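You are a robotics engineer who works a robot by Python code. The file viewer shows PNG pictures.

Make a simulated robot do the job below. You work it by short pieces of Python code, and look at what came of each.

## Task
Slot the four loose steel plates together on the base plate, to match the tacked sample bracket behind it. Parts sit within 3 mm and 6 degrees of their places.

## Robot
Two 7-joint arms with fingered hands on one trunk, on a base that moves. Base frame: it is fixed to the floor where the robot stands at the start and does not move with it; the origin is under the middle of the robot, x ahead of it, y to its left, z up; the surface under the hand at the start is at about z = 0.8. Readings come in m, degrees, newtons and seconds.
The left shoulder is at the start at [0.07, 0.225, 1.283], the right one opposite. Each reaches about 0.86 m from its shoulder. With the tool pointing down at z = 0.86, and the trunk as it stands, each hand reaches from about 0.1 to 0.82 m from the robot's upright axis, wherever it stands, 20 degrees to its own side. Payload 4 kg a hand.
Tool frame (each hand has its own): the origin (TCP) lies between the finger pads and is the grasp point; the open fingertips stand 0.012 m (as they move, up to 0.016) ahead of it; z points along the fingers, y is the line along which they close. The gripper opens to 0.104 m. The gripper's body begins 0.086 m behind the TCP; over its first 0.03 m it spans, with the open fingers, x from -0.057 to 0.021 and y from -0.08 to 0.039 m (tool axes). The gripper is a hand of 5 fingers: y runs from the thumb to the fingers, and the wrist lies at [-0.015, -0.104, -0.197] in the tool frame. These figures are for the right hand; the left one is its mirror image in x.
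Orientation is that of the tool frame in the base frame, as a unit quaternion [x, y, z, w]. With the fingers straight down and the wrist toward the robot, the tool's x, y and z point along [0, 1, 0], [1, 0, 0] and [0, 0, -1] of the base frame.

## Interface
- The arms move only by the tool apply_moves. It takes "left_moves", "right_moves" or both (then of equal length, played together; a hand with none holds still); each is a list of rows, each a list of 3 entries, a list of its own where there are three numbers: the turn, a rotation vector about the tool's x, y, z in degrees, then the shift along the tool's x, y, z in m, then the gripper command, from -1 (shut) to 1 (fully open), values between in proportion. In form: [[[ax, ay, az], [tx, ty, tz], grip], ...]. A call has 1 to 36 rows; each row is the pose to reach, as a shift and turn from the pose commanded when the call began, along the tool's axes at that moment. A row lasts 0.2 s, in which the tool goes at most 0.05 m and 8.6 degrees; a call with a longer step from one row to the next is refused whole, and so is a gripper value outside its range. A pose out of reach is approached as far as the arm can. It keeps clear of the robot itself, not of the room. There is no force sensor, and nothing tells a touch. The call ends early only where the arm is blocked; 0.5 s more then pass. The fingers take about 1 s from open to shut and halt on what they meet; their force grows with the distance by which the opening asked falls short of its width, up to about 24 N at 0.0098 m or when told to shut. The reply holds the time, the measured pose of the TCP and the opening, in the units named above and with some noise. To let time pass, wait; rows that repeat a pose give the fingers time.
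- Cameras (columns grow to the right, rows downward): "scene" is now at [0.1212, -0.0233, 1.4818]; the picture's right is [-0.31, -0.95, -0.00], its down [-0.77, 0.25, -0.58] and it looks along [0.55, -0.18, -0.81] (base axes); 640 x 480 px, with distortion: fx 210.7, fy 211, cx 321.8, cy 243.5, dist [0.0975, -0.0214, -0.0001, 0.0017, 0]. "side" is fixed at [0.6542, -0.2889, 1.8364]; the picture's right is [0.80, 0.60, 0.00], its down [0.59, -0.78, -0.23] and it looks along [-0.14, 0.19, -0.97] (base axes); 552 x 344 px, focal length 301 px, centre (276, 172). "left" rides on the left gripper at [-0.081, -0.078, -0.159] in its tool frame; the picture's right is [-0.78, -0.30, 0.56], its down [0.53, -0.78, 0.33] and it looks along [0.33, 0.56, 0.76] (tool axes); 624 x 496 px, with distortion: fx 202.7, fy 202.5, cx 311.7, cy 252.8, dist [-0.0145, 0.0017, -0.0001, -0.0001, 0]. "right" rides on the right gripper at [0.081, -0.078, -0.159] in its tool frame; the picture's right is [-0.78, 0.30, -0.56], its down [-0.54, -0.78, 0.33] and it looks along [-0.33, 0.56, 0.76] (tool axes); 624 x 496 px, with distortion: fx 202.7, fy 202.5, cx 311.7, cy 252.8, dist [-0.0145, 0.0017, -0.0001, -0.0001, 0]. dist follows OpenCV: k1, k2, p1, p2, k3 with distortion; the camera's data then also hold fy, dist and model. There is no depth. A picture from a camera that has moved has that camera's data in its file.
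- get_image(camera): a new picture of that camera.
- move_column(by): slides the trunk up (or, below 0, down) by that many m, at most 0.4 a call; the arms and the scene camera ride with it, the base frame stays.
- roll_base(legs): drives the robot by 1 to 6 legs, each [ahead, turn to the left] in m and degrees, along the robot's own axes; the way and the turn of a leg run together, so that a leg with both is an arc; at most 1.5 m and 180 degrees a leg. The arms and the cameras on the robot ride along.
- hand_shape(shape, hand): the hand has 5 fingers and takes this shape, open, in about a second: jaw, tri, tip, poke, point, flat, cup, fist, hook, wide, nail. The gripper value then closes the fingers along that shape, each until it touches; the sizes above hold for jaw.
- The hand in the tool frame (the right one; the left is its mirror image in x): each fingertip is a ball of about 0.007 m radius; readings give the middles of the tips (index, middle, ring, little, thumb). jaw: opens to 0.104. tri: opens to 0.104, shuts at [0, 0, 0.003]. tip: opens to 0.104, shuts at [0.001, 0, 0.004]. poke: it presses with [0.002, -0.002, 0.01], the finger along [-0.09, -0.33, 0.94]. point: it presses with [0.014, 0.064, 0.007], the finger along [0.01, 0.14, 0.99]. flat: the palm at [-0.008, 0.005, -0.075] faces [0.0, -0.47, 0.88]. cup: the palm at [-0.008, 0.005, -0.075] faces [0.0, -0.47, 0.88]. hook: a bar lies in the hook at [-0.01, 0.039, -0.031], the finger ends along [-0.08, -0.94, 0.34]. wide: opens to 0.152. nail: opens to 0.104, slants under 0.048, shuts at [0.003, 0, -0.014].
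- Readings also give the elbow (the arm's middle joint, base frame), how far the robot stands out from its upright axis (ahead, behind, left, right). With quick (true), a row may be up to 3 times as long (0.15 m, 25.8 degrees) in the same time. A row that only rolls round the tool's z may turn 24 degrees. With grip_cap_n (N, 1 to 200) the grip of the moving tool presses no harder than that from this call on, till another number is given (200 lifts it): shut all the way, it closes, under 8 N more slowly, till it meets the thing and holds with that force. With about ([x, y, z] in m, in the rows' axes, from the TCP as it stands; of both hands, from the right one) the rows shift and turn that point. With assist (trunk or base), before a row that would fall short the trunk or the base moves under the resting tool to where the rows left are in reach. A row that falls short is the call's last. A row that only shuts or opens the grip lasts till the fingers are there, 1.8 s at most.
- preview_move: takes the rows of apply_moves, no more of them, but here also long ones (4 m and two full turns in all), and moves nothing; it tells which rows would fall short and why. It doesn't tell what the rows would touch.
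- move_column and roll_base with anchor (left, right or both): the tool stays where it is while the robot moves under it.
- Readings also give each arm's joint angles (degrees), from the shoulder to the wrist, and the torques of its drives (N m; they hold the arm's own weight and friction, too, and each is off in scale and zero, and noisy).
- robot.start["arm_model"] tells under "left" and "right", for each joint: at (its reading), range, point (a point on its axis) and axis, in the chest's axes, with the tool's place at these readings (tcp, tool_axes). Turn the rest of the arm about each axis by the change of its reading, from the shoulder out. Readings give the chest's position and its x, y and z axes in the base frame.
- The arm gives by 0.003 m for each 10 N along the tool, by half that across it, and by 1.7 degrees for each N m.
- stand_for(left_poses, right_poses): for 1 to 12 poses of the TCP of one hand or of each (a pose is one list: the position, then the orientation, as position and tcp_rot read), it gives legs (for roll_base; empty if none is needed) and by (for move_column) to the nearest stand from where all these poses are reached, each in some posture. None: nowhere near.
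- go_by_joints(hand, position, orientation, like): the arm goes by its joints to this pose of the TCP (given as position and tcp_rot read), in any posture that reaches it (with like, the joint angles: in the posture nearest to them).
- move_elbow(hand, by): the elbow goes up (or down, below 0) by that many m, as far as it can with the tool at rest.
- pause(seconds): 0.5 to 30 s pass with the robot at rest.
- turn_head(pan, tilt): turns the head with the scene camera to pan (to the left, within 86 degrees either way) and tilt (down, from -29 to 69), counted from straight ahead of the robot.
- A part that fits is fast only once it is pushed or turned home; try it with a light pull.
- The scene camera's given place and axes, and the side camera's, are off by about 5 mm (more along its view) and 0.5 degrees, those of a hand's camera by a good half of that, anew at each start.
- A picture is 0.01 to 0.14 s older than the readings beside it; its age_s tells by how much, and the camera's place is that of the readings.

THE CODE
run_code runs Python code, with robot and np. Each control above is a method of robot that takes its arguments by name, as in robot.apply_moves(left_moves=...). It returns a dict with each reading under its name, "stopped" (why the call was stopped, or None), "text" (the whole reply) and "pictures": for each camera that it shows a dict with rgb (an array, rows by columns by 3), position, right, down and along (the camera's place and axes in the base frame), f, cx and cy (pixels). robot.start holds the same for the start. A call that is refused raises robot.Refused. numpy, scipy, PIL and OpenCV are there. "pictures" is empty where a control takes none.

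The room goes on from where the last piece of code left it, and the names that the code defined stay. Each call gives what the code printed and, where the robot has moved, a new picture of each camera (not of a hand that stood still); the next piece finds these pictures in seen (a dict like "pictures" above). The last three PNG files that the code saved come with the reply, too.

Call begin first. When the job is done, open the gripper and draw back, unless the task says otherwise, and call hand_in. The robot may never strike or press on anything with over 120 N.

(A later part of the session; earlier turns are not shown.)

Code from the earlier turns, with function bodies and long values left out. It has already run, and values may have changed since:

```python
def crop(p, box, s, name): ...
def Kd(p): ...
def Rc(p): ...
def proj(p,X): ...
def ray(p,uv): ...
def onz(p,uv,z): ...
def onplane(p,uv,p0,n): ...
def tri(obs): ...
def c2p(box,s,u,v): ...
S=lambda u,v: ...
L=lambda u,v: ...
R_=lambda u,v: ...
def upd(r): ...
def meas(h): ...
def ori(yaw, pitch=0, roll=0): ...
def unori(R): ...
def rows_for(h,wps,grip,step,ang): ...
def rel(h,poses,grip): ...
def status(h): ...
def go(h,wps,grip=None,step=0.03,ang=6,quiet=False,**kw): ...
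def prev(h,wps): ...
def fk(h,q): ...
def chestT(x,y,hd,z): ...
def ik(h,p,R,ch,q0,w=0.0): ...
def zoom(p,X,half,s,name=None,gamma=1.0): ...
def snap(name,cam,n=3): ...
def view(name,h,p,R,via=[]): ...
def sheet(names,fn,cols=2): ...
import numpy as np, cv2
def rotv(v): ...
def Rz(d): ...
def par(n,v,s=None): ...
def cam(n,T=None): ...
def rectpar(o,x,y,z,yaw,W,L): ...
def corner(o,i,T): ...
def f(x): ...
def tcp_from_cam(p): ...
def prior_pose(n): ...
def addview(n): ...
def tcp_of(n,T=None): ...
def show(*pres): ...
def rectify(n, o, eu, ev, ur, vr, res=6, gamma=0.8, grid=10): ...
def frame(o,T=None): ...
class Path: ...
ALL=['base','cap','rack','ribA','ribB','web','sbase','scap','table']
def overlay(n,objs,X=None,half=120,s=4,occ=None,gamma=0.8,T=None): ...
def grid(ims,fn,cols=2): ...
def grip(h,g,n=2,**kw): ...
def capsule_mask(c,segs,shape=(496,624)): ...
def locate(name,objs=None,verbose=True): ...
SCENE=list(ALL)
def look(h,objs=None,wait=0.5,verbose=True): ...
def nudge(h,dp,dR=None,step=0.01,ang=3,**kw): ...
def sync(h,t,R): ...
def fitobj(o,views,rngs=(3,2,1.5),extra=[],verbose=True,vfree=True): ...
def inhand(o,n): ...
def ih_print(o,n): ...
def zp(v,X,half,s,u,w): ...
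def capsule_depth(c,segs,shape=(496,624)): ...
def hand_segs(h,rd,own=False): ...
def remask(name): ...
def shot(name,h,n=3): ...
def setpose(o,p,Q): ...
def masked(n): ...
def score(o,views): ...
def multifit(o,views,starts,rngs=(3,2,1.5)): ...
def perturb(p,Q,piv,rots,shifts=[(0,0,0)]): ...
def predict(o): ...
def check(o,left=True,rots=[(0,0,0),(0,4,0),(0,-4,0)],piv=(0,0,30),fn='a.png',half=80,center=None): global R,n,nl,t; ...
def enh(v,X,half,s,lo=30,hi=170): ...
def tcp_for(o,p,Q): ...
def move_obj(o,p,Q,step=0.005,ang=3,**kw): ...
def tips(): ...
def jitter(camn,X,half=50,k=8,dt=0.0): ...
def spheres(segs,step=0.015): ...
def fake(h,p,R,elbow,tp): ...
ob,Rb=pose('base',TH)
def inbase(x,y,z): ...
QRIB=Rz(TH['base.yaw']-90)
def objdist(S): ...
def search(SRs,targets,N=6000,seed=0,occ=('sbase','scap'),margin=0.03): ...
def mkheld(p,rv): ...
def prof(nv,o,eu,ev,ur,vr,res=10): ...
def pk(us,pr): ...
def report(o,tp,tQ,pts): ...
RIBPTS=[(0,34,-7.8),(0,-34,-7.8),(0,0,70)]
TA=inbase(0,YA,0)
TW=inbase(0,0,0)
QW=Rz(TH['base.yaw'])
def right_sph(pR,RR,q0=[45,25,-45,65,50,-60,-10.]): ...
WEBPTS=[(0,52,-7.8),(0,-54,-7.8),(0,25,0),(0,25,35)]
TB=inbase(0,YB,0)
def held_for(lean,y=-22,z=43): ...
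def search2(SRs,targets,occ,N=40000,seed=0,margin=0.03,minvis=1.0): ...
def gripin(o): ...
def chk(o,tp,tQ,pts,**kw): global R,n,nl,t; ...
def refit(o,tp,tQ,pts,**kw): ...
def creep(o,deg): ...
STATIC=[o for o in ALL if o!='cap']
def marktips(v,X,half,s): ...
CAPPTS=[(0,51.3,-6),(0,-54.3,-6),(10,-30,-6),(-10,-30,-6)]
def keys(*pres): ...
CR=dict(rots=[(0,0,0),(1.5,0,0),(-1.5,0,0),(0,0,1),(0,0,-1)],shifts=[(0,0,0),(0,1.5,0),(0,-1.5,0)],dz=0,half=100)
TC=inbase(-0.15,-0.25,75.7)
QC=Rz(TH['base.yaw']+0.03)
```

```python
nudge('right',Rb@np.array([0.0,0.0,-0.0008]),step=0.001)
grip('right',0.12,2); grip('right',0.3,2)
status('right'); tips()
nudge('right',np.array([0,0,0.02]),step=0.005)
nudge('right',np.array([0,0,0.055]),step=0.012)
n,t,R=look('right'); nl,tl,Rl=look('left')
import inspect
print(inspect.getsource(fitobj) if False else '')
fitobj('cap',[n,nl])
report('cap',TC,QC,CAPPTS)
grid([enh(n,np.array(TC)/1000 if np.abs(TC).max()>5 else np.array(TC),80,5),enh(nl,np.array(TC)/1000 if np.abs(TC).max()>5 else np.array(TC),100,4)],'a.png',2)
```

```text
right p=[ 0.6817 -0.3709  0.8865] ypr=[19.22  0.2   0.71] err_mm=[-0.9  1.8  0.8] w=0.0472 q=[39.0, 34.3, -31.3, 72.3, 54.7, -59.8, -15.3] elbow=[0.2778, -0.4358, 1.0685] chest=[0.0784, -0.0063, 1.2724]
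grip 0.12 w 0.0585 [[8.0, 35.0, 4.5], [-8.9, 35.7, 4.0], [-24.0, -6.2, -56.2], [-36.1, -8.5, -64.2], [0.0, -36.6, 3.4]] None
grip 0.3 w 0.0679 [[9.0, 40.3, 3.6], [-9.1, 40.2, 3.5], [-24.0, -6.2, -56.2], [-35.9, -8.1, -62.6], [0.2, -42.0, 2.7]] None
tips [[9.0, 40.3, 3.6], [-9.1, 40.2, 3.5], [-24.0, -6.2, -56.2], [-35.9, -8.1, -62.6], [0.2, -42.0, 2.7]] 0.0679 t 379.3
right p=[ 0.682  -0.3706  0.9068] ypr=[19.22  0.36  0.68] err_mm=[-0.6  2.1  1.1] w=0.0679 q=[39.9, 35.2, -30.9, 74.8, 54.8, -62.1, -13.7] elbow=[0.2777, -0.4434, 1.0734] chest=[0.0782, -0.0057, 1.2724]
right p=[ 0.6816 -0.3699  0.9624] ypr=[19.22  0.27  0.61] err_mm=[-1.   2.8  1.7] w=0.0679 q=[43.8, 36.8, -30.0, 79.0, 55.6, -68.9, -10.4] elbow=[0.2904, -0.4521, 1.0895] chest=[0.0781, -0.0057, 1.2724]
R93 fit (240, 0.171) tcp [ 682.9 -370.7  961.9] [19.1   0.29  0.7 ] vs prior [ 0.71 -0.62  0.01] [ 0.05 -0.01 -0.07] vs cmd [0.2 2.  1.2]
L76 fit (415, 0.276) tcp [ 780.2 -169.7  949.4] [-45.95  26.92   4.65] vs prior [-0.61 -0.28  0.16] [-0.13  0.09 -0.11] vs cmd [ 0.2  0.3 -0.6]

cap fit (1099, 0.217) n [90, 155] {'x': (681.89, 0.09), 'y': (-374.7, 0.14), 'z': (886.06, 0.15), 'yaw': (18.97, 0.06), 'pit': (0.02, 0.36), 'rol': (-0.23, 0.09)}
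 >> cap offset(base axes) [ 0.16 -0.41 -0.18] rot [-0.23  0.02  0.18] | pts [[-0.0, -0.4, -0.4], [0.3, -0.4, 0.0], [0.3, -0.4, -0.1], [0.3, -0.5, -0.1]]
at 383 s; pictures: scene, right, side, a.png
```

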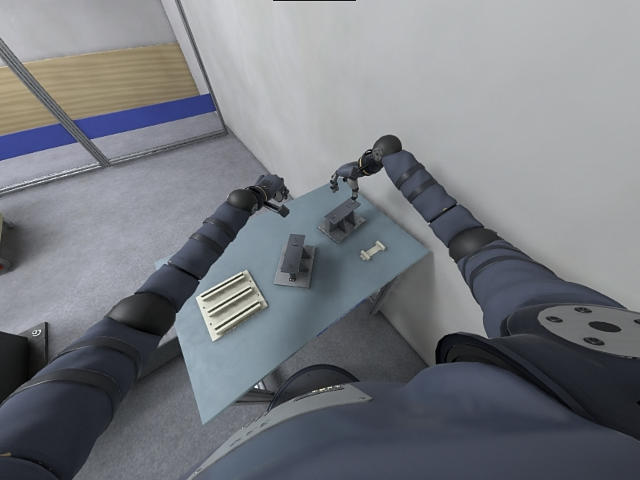

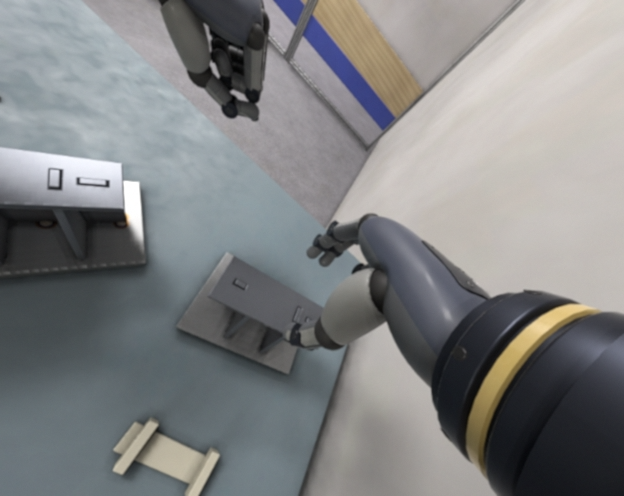

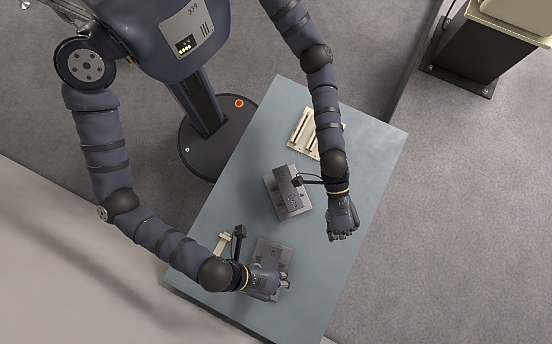

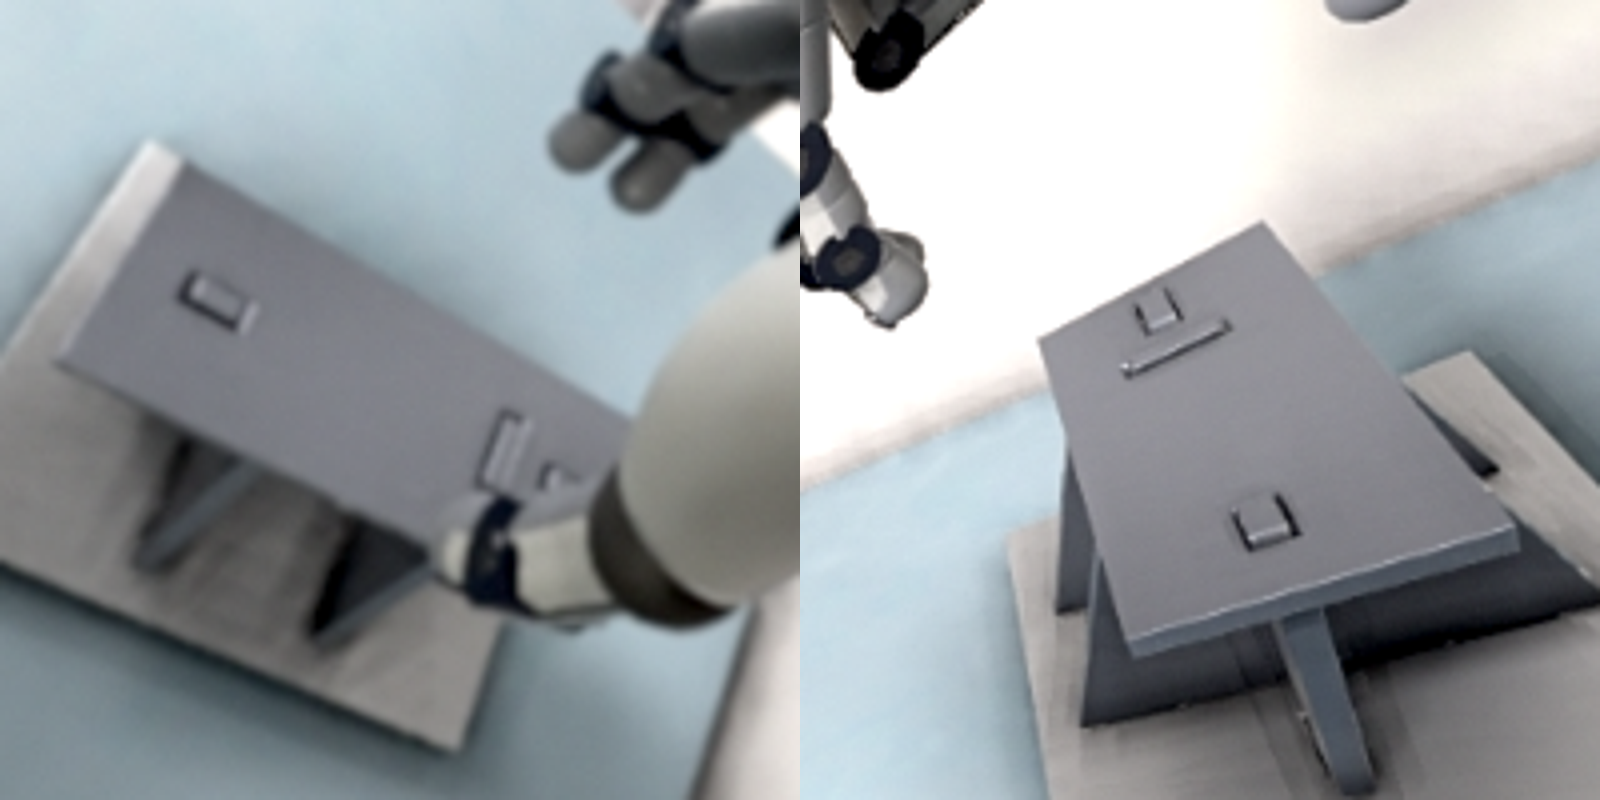

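```python
n1,nl1=n,nl
go('right',[(np.array([0.66,-0.37,0.99]),ori(19,0,0)),(np.array([0.60,-0.40,0.98]),ori(15,0,0))],step=0.02)
n2,t,R=look('right')
import copy
for o,tp,tQ,pts in [('cap',TC,QC,CAPPTS),('web',TW,QW,WEBPTS),('ribA',TA,QRIB,RIBPTS),('ribB',TB,QRIB,RIBPTS)]:
    try:
        fitobj(o,[n1,nl1,n2]); report(o,tp,tQ,pts)
    except Exception as ex:
        print(o,'ERR',ex)
print(ALL, STATIC)
X=np.array([0.6817,-0.3741,0.85])
grid([enh(n2,X,80,5),enh(nl1,X,133,3)],'a.png',2)
```

```text
right p=[ 0.5983 -0.3986  0.9798] ypr=[15.37  0.32 -0.04] err_mm=[-1.7  1.4 -0.2] w=0.0679 q=[30.4, 50.1, -22.8, 99.3, 58.0, -70.0, -0.7] elbow=[0.2062, -0.5016, 1.0913] chest=[0.0783, -0.0057, 1.2724]
R94 fit (330, 0.164) tcp [ 598.3 -399.1  979.5] [15.41  0.25  0.05] vs prior [ 0.43 -0.37  0.  ] [ 0.07  0.   -0.05] vs cmd [-1.7  0.9 -0.5]
cap fit (1589, 0.201) n [90, 155, 70] {'x': (681.95, 0.08), 'y': (-374.81, 0.12), 'z': (885.98, 0.13), 'yaw': (18.95, 0.06), 'pit': (-0.18, 0.34), 'rol': (-0.2, 0.09)}
 >> cap offset(base axes) [ 0.18 -0.54 -0.26] rot [-0.2  -0.18  0.16] | pts [[0.1, -0.6, -0.4], [0.4, -0.6, -0.1], [0.3, -0.5, -0.1], [0.3, -0.6, -0.2]]
web fit (1295, 0.204) n [6, 73, 29] {'x': (681.58, 0.18), 'y': (-374.48, 0.32), 'z': (810.41, 0.49), 'yaw': (18.82, 0.11), 'pit': (0.2, 0.15), 'rol': (-1.22, 0.79)}
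 >> web offset(base axes) [-0.21 -0.35 -0.14] rot [-1.22  0.2   0.06] | pts [[-0.3, -0.5, -1.2], [-0.2, -0.5, 1.0], [-0.2, -0.4, -0.7], [-0.1, 0.4, -0.7]]
ribA fit (1266, 0.183) n [59, 56, 58] {'x': (672.65, 0.16), 'y': (-347.85, 0.64), 'z': (810.87, 0.56), 'yaw': (-68.92, 0.83), 'pit': (1.4, 0.33), 'rol': (1.04, 0.31)}
 >> ribA offset(base axes) [-0.1   2.88  0.33] rot [ 1.42 -1.01  2.3 ] | pts [[-0.0, 4.4, 0.9], [0.1, 1.7, -0.3], [-1.3, 1.1, 0.3]]
ribB fit (1270, 0.178) n [46, 41, 41] {'x': (692.37, 0.26), 'y': (-406.75, 1.12), 'z': (808.66, 0.45), 'yaw': (-75.83, 1.37), 'pit': (-1.31, 0.52), 'rol': (-0.65, 0.45)}
 >> ribB offset(base axes) [-0.37 -4.23 -1.88] rot [-1.28  0.7  -4.6 ] | pts [[-0.6, -7.1, -2.3], [-0.4, -1.7, -1.5], [0.5, -2.7, -1.9]]
['base', 'cap', 'rack', 'ribA', 'ribB', 'web', 'sbase', 'scap', 'table'] ['base', 'rack', 'ribA', 'ribB', 'web', 'sbase', 'scap', 'table']
at 385 s; pictures: scene, right, side, a.png
```

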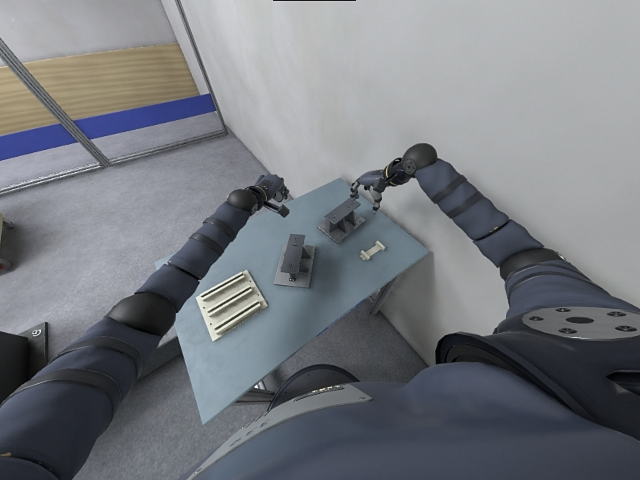

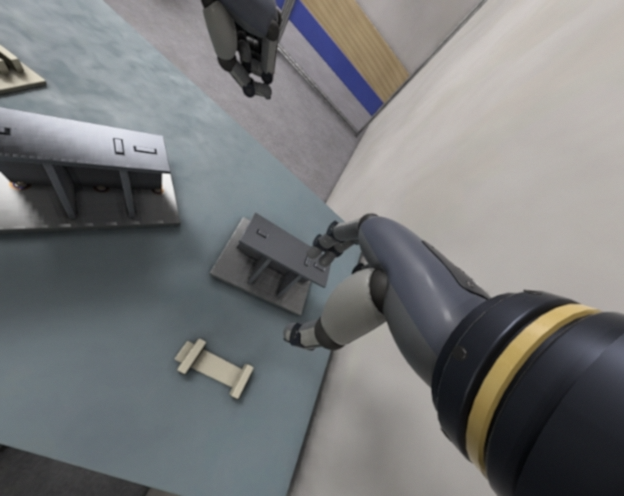

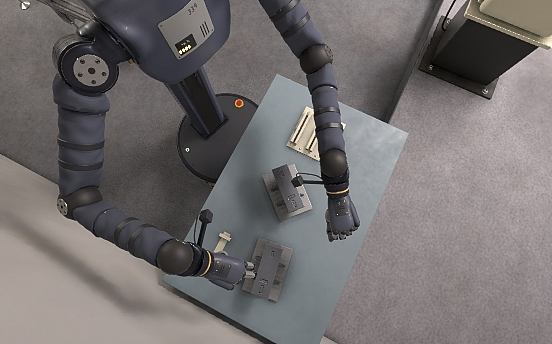

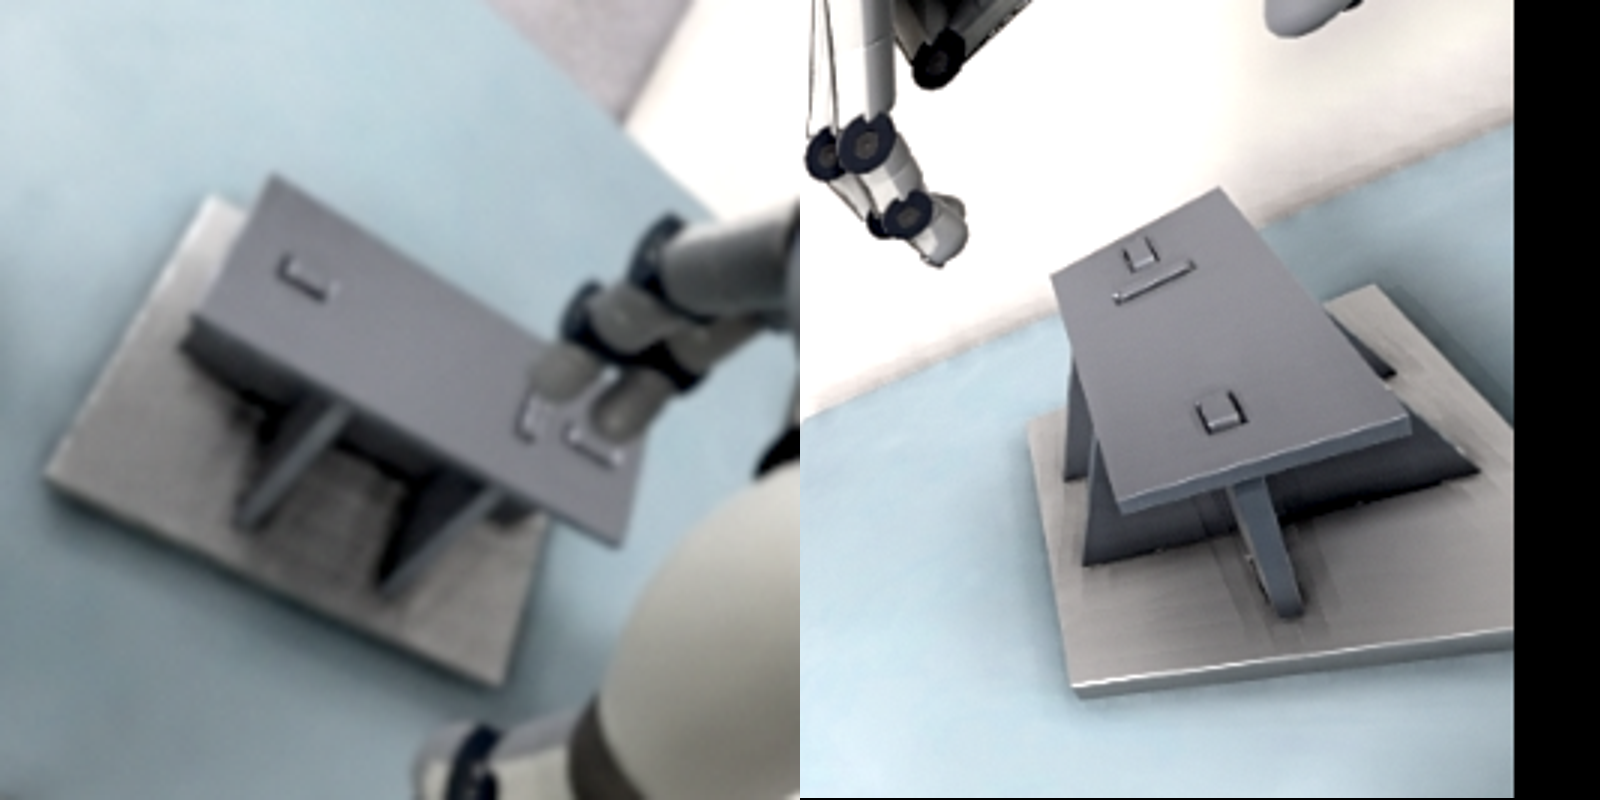

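```python
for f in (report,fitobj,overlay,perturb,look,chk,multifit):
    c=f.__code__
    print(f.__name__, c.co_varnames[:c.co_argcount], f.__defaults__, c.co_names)
print(TA,TB,QRIB, type(QRIB))
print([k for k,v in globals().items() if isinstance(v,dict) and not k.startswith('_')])
```

```text
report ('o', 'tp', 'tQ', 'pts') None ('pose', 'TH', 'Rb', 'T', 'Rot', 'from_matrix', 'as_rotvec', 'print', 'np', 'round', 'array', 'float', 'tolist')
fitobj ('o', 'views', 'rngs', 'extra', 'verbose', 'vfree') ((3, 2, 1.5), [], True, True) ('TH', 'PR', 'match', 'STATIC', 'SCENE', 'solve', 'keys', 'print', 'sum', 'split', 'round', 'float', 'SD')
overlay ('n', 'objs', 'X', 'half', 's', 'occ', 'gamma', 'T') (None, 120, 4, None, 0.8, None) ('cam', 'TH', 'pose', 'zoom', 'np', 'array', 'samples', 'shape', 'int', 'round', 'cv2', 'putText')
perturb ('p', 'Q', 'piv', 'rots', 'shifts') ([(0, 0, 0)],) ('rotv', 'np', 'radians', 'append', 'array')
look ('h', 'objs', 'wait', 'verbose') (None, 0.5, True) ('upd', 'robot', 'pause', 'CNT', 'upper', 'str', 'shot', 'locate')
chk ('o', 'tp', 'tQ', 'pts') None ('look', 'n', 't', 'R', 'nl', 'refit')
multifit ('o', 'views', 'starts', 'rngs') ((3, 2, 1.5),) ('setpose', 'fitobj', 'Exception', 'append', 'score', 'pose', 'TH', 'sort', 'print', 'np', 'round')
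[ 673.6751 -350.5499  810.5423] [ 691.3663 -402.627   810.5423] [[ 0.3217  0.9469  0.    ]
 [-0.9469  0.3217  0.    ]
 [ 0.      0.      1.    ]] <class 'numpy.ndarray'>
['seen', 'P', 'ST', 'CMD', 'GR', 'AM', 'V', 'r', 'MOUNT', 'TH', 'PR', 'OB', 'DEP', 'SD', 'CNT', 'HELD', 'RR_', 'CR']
at 385 s; pictures: none, as the robot has not moved
```

```python
c=setpose.__code__; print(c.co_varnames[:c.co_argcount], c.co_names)
setpose('ribA',TA,QRIB); setpose('ribB',TB,QRIB); setpose('web',TW,QW)
for o,tp,tQ,pts in [('web',TW,QW,WEBPTS),('ribA',TA,QRIB,RIBPTS),('ribB',TB,QRIB,RIBPTS)]: report(o,tp,tQ,pts)
X=np.array([0.6817,-0.3741,0.835])
objs=['base','ribA','ribB','web','cap']
grid([overlay(n2,objs,X,57,7,SCENE),overlay(nl1,objs,X,133,3,SCENE),overlay(n1,objs,X,66,6,SCENE)],'a.png',2)
```

```text
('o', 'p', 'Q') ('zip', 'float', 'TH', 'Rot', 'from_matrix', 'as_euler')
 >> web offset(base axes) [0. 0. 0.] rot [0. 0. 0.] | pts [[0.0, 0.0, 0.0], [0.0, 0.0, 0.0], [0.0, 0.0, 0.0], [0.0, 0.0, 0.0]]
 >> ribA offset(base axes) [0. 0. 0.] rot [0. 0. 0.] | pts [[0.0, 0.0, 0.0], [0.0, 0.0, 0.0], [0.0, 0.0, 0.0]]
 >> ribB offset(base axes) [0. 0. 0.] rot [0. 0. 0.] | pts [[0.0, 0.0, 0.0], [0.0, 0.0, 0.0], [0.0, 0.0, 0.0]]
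at 385 s; pictures: a.png
```

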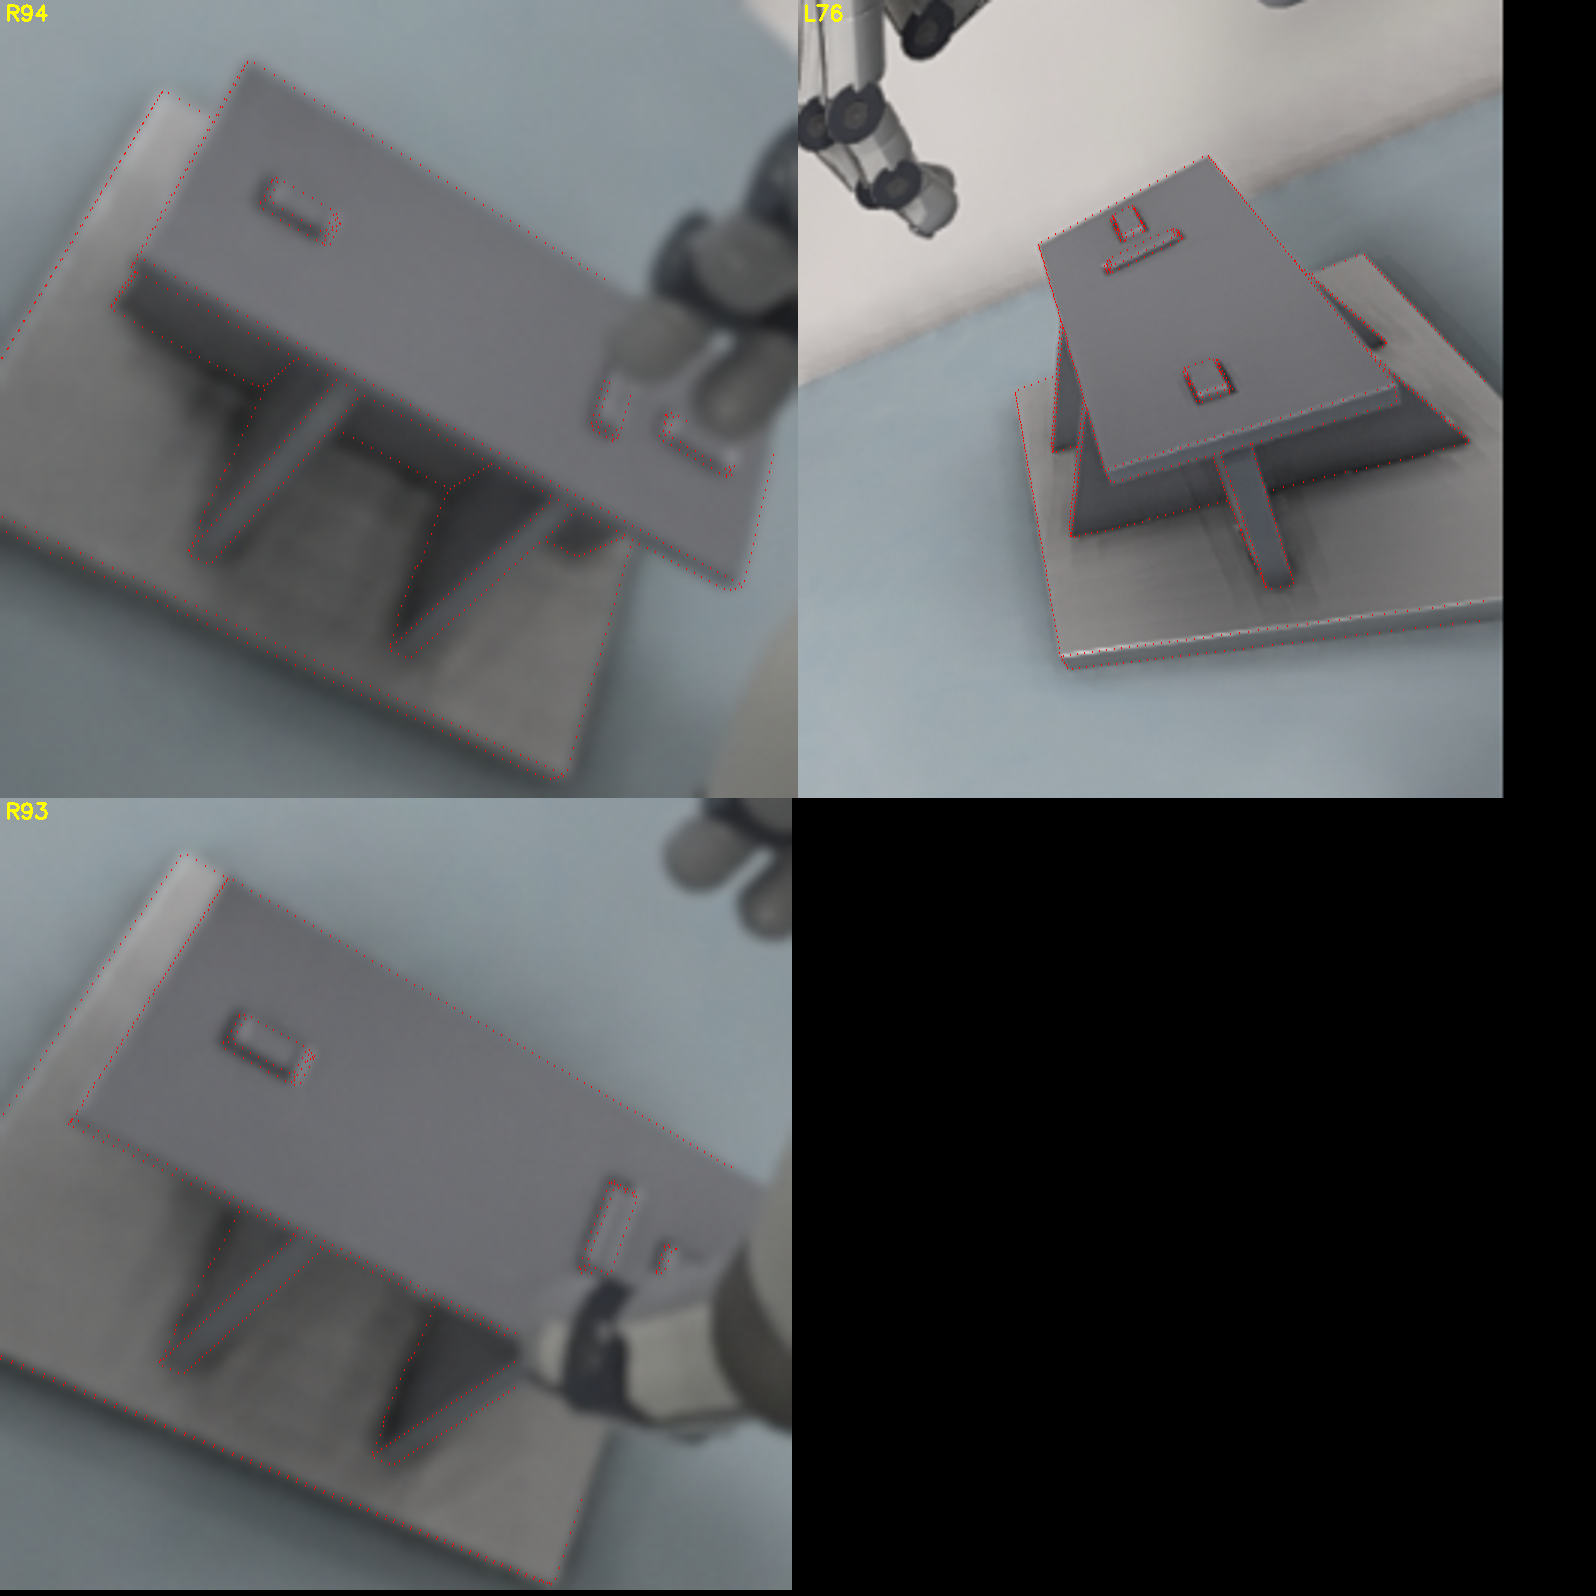

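```python
wps=[(np.array([0.56,-0.40,0.97]),ori(10,15,0)),(np.array([0.55,-0.41,0.925]),ori(5,32,0))]
print(prev('right',wps))
go('right',wps,step=0.015)
n3,t,R=look('right')
X=np.array([0.6817,-0.3741,0.84])
grid([overlay(n3,objs,X,57,7,SCENE),enh(n3,X,57,7)],'a.png',2)
```

```text
every row is in reach
right fingertips at the last pose, as now bent (base frame): [[0.583, -0.397, 0.943], [0.585, -0.414, 0.943], [0.515, -0.437, 0.969], [0.512, -0.448, 0.973], [0.514, -0.412, 0.9]]
right p=[ 0.5492 -0.4093  0.9248] ypr=[ 5.38 32.13  0.05] err_mm=[-0.8  0.7 -0.2] w=0.068 q=[-13.8, 46.6, -0.9, 111.1, 38.5, -21.3, 6.6] elbow=[0.0471, -0.4681, 1.0486] chest=[0.0781, -0.0057, 1.2724]
R95 fit (385, 0.222) tcp [ 549.1 -410.   923.7] [ 5.21 32.09  0.12] vs prior [ 0.06  0.07 -0.63] [-0.    0.03 -0.08] vs cmd [-0.9  0.  -1.3]
at 387 s; pictures: scene, right, side, a.png
```

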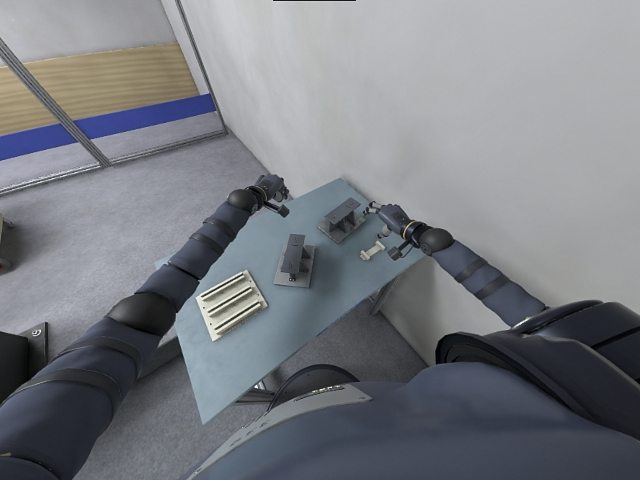

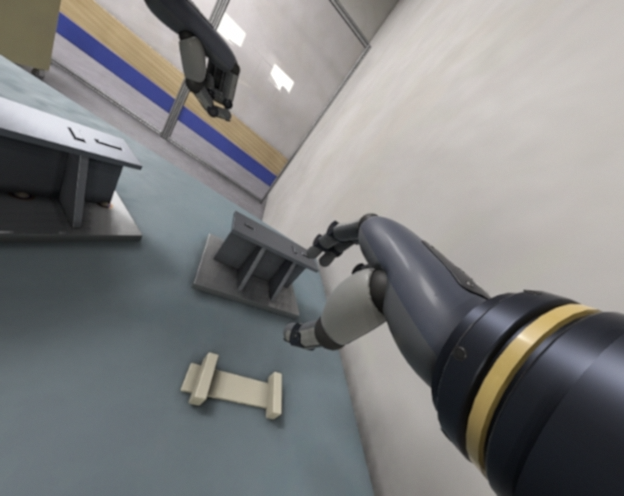

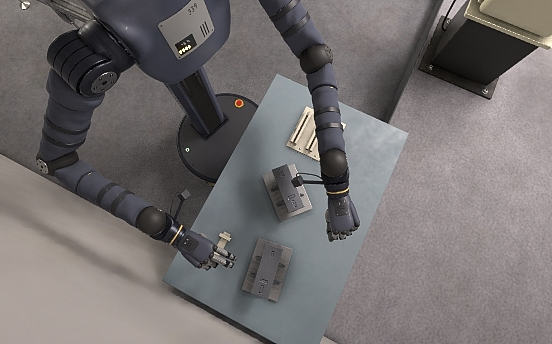

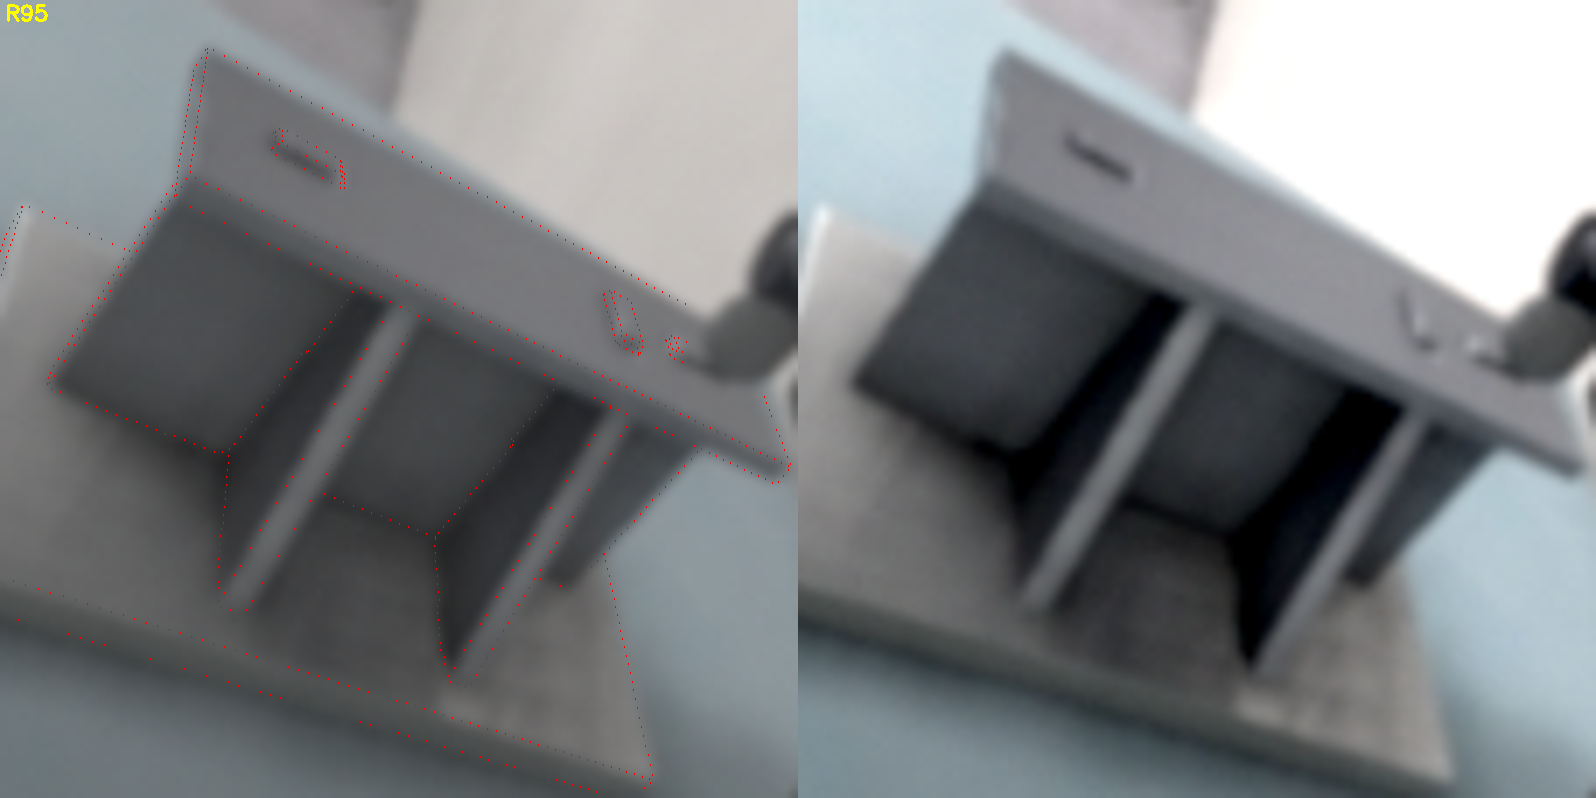

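```python
for o,tp,tQ,pts in [('cap',TC,QC,CAPPTS),('web',TW,QW,WEBPTS),('ribA',TA,QRIB,RIBPTS),('ribB',TB,QRIB,RIBPTS)]:
    fitobj(o,[n3,nl1,n2],rngs=(1.5,1.5)); report(o,tp,tQ,pts)
    if o!='cap': setpose(o,tp,tQ)
go('right',[(np.array([0.53,-0.39,1.03]),ori(5,25,0))],step=0.02)
grip('right',1,3)
wl=[(np.array([0.76,-0.10,1.0]),ori(-40,25,3)),(np.array([0.70,0.06,1.03]),ori(-20,20,0)),(np.array([0.60,0.22,1.04]),ori(0,20,0))]
print(prev('left',wl))
go('left',wl,step=0.025)
r=robot.hand_shape(shape='jaw',hand='left'); upd(r)
r=robot.hand_shape(shape='jaw',hand='right'); upd(r)
status('left'); status('right')
```

```text
cap fit (1812, 0.22) n [92, 155, 70] {'x': (681.86, 0.08), 'y': (-374.46, 0.15), 'z': (886.11, 0.11), 'yaw': (19.01, 0.06), 'pit': (0.03, 0.21), 'rol': (-0.18, 0.08)}
 >> cap offset(base axes) [ 0.21 -0.17 -0.13] rot [-0.18  0.03  0.22] | pts [[0.0, -0.2, -0.3], [0.4, -0.2, 0.0], [0.3, -0.2, -0.0], [0.3, -0.2, -0.0]]
web fit (1489, 0.226) n [70, 66, 27] {'x': (681.97, 0.19), 'y': (-374.7, 0.21), 'z': (811.23, 0.36), 'yaw': (19.17, 0.16), 'pit': (0.29, 0.18), 'rol': (-0.14, 0.33)}
 >> web offset(base axes) [ 0.09 -0.69  0.69] rot [-0.15  0.29  0.41] | pts [[-0.3, -0.7, 0.6], [0.4, -0.7, 0.8], [-0.1, -0.7, 0.6], [0.1, -0.6, 0.6]]
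ribA fit (1449, 0.22) n [65, 39, 46] {'x': (673.35, 0.2), 'y': (-350.71, 0.72), 'z': (809.09, 0.45), 'yaw': (-71.44, 0.82), 'pit': (0.1, 0.41), 'rol': (0.18, 0.35)}
 >> ribA offset(base axes) [-0.35 -0.05 -1.45] rot [ 0.1  -0.18 -0.21] | pts [[-0.3, -0.2, -1.3], [-0.3, 0.1, -1.6], [-0.6, -0.2, -1.5]]
ribB fit (1480, 0.235) n [64, 41, 45] {'x': (691.44, 0.2), 'y': (-403.06, 0.5), 'z': (809.47, 0.37), 'yaw': (-71.75, 0.62), 'pit': (0.38, 0.43), 'rol': (-0.97, 0.38)}
 >> ribB offset(base axes) [-0.07 -0.43 -1.07] rot [ 0.39  0.97 -0.51] | pts [[-0.2, -0.7, -1.6], [-0.2, -0.1, -0.5], [1.1, -0.9, -1.1]]
right p=[ 0.5301 -0.3894  1.0301] ypr=[ 5.08 25.1   0.28] err_mm=[0.1 0.6 0.1] w=0.068 q=[-10.4, 54.0, 8.1, 127.9, 42.0, -47.4, 18.2] elbow=[0.064, -0.4987, 1.0797] chest=[0.0783, -0.0059, 1.2723]
grip 1 w 0.0976 [[8.4, 58.0, 3.2], [-8.7, 59.5, 3.7], [-24.0, -6.2, -56.2], [-35.9, -8.1, -62.6], [0.0, -59.4, 0.6]] None
every row is in reach
left fingertips at the last pose, as now bent (base frame): [[0.575, 0.215, 1.093], [0.574, 0.23, 1.091], [0.57, 0.245, 1.096], [0.568, 0.257, 1.1], [0.61, 0.201, 1.065]]
left p=[0.6023 0.2211 1.042 ] ypr=[-0.17 19.7   0.03] err_mm=[2.3 1.1 2. ] w=0.0002 q=[8.1, 56.8, -14.3, 137.1, 17.3, -76.2, 53.7] elbow=[0.2617, 0.4737, 1.0937] chest=[0.0788, -0.0055, 1.2722]
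at 401 s; pictures: scene, right, left, side
```

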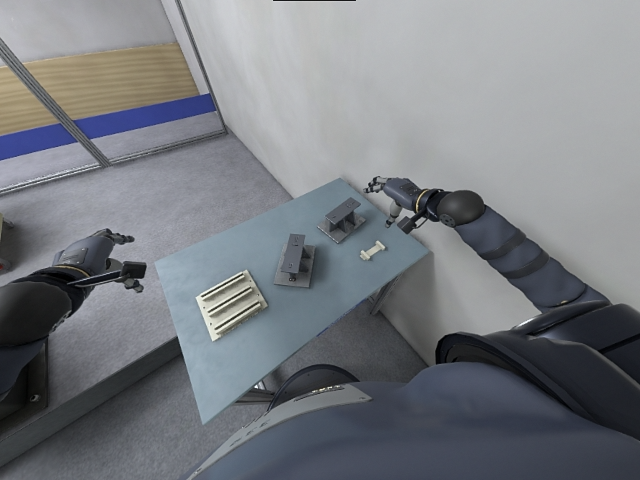

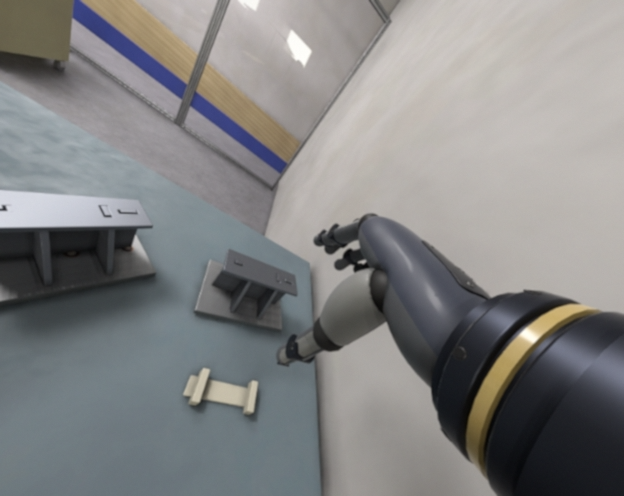

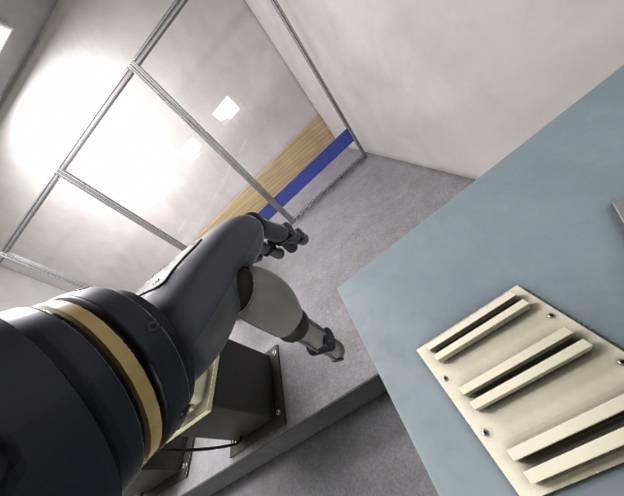

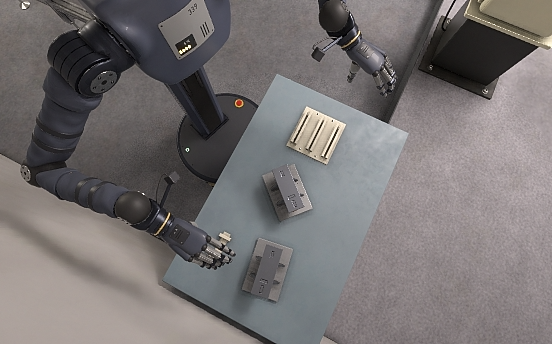

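```python
upd(robot.pause(seconds=3))
n4,t,R=look('right')
fitobj('cap',[n4,n3,nl1],rngs=(1.5,1.5)); report('cap',TC,QC,CAPPTS)
from PIL import Image
im=robot.get_image(camera='side')['pictures']['side']['rgb']
Image.fromarray(im[150:315,215:335]).resize((720,990),Image.BICUBIC).save('b.png')
grid([overlay(n4,objs,np.array([0.6817,-0.3741,0.84]),57,7,SCENE),enh(n4,np.array([0.63,-0.25,0.84]),200,2)],'a.png',2)
```

```text
R96 fit (255, 0.228) tcp [ 529.3 -390.  1029.3] [ 4.95 25.14  0.26] vs prior [ 0.47 -0.43  0.26] [-0.02  0.01 -0.05] vs cmd [-0.7 -0.  -0.7]
cap fit (1712, 0.225) n [61, 86, 159] {'x': (681.63, 0.09), 'y': (-373.95, 0.18), 'z': (886.33, 0.12), 'yaw': (19.04, 0.06), 'pit': (0.09, 0.21), 'rol': (-0.09, 0.08)}
 >> cap offset(base axes) [0.16 0.38 0.09] rot [-0.09  0.09  0.25] | pts [[-0.1, 0.4, 0.0], [0.4, 0.4, 0.2], [0.3, 0.4, 0.1], [0.3, 0.3, 0.2]]
at 408 s; pictures: scene, side, b.png, a.png
```

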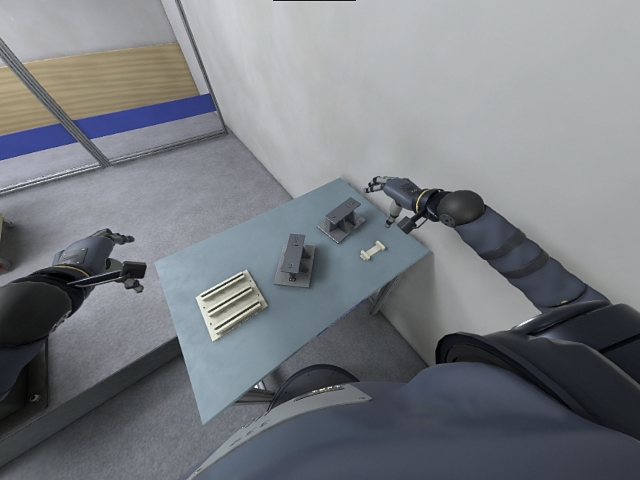

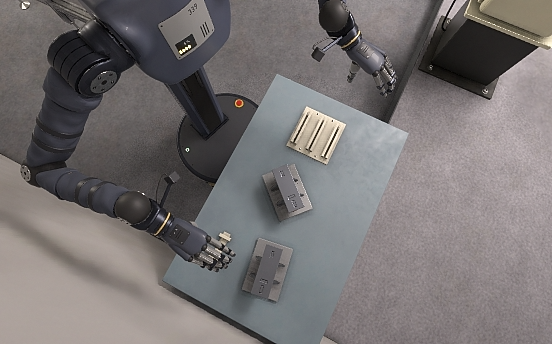

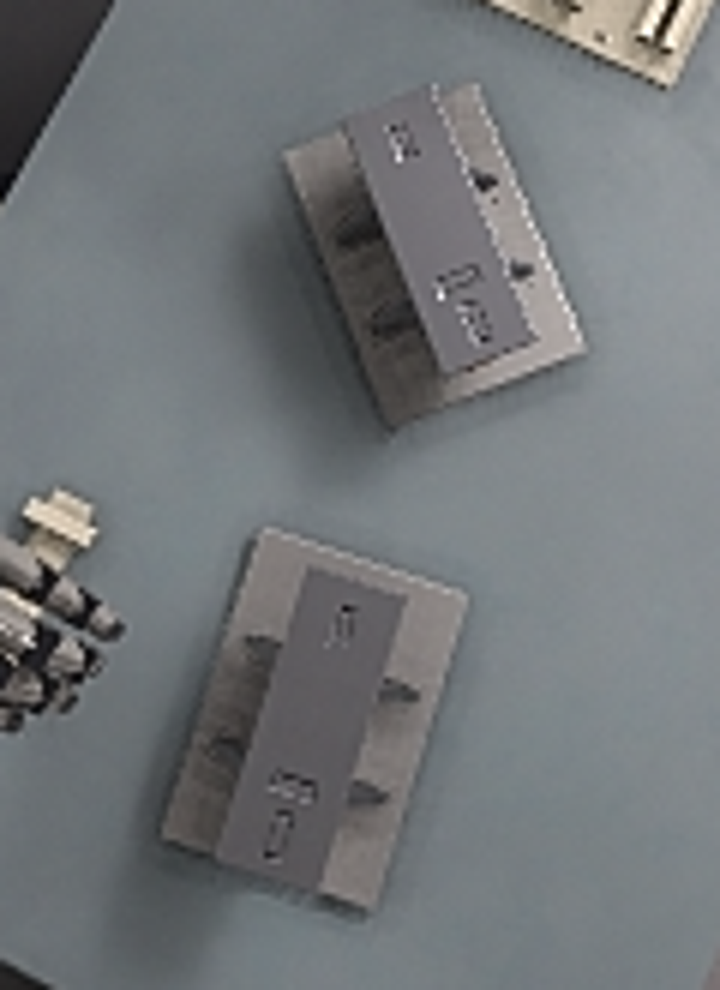

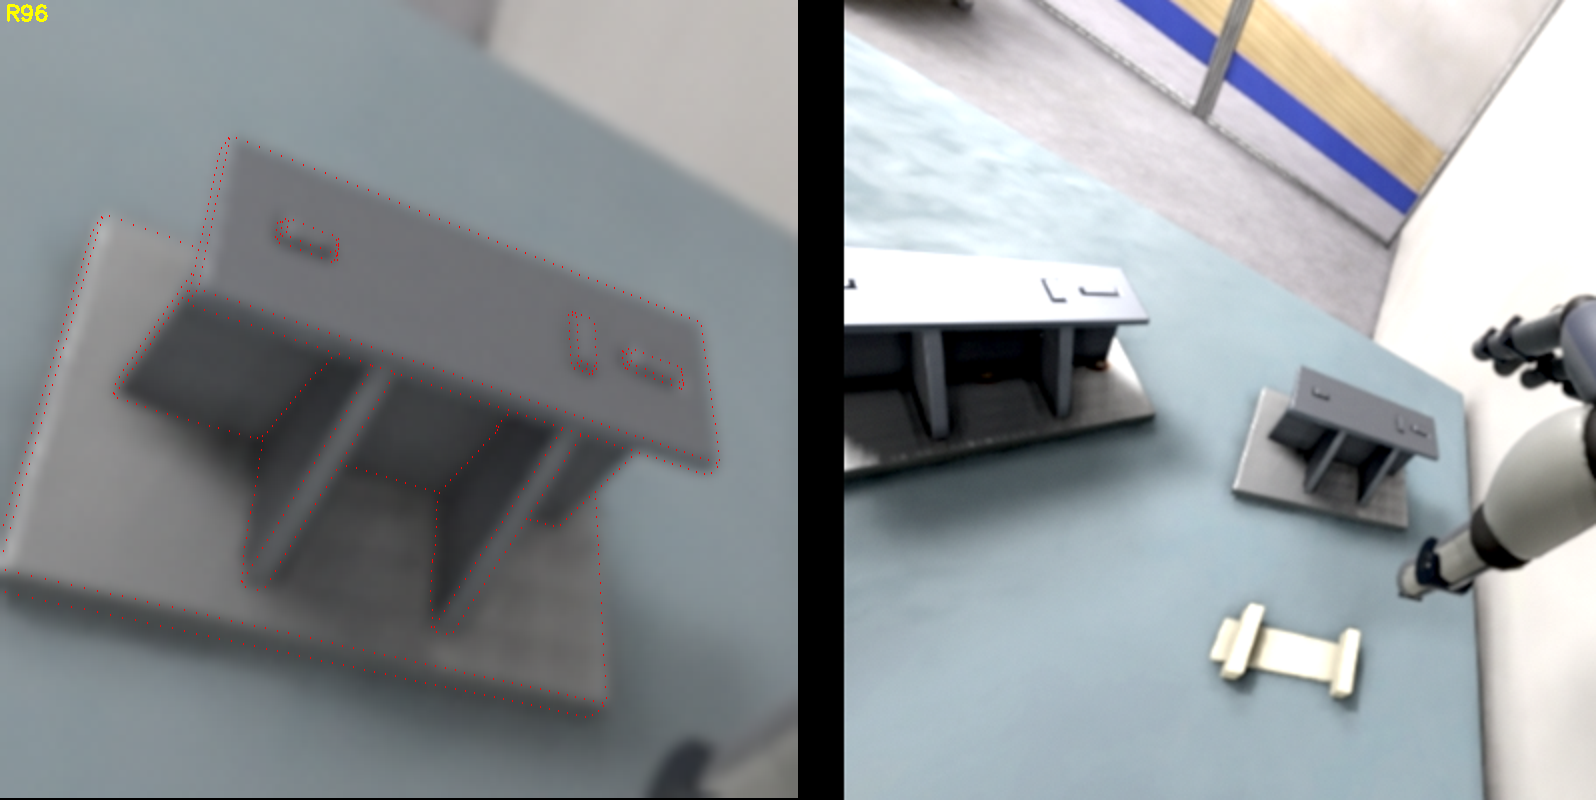

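Request:
hand_in()

```text
Handed in.
```

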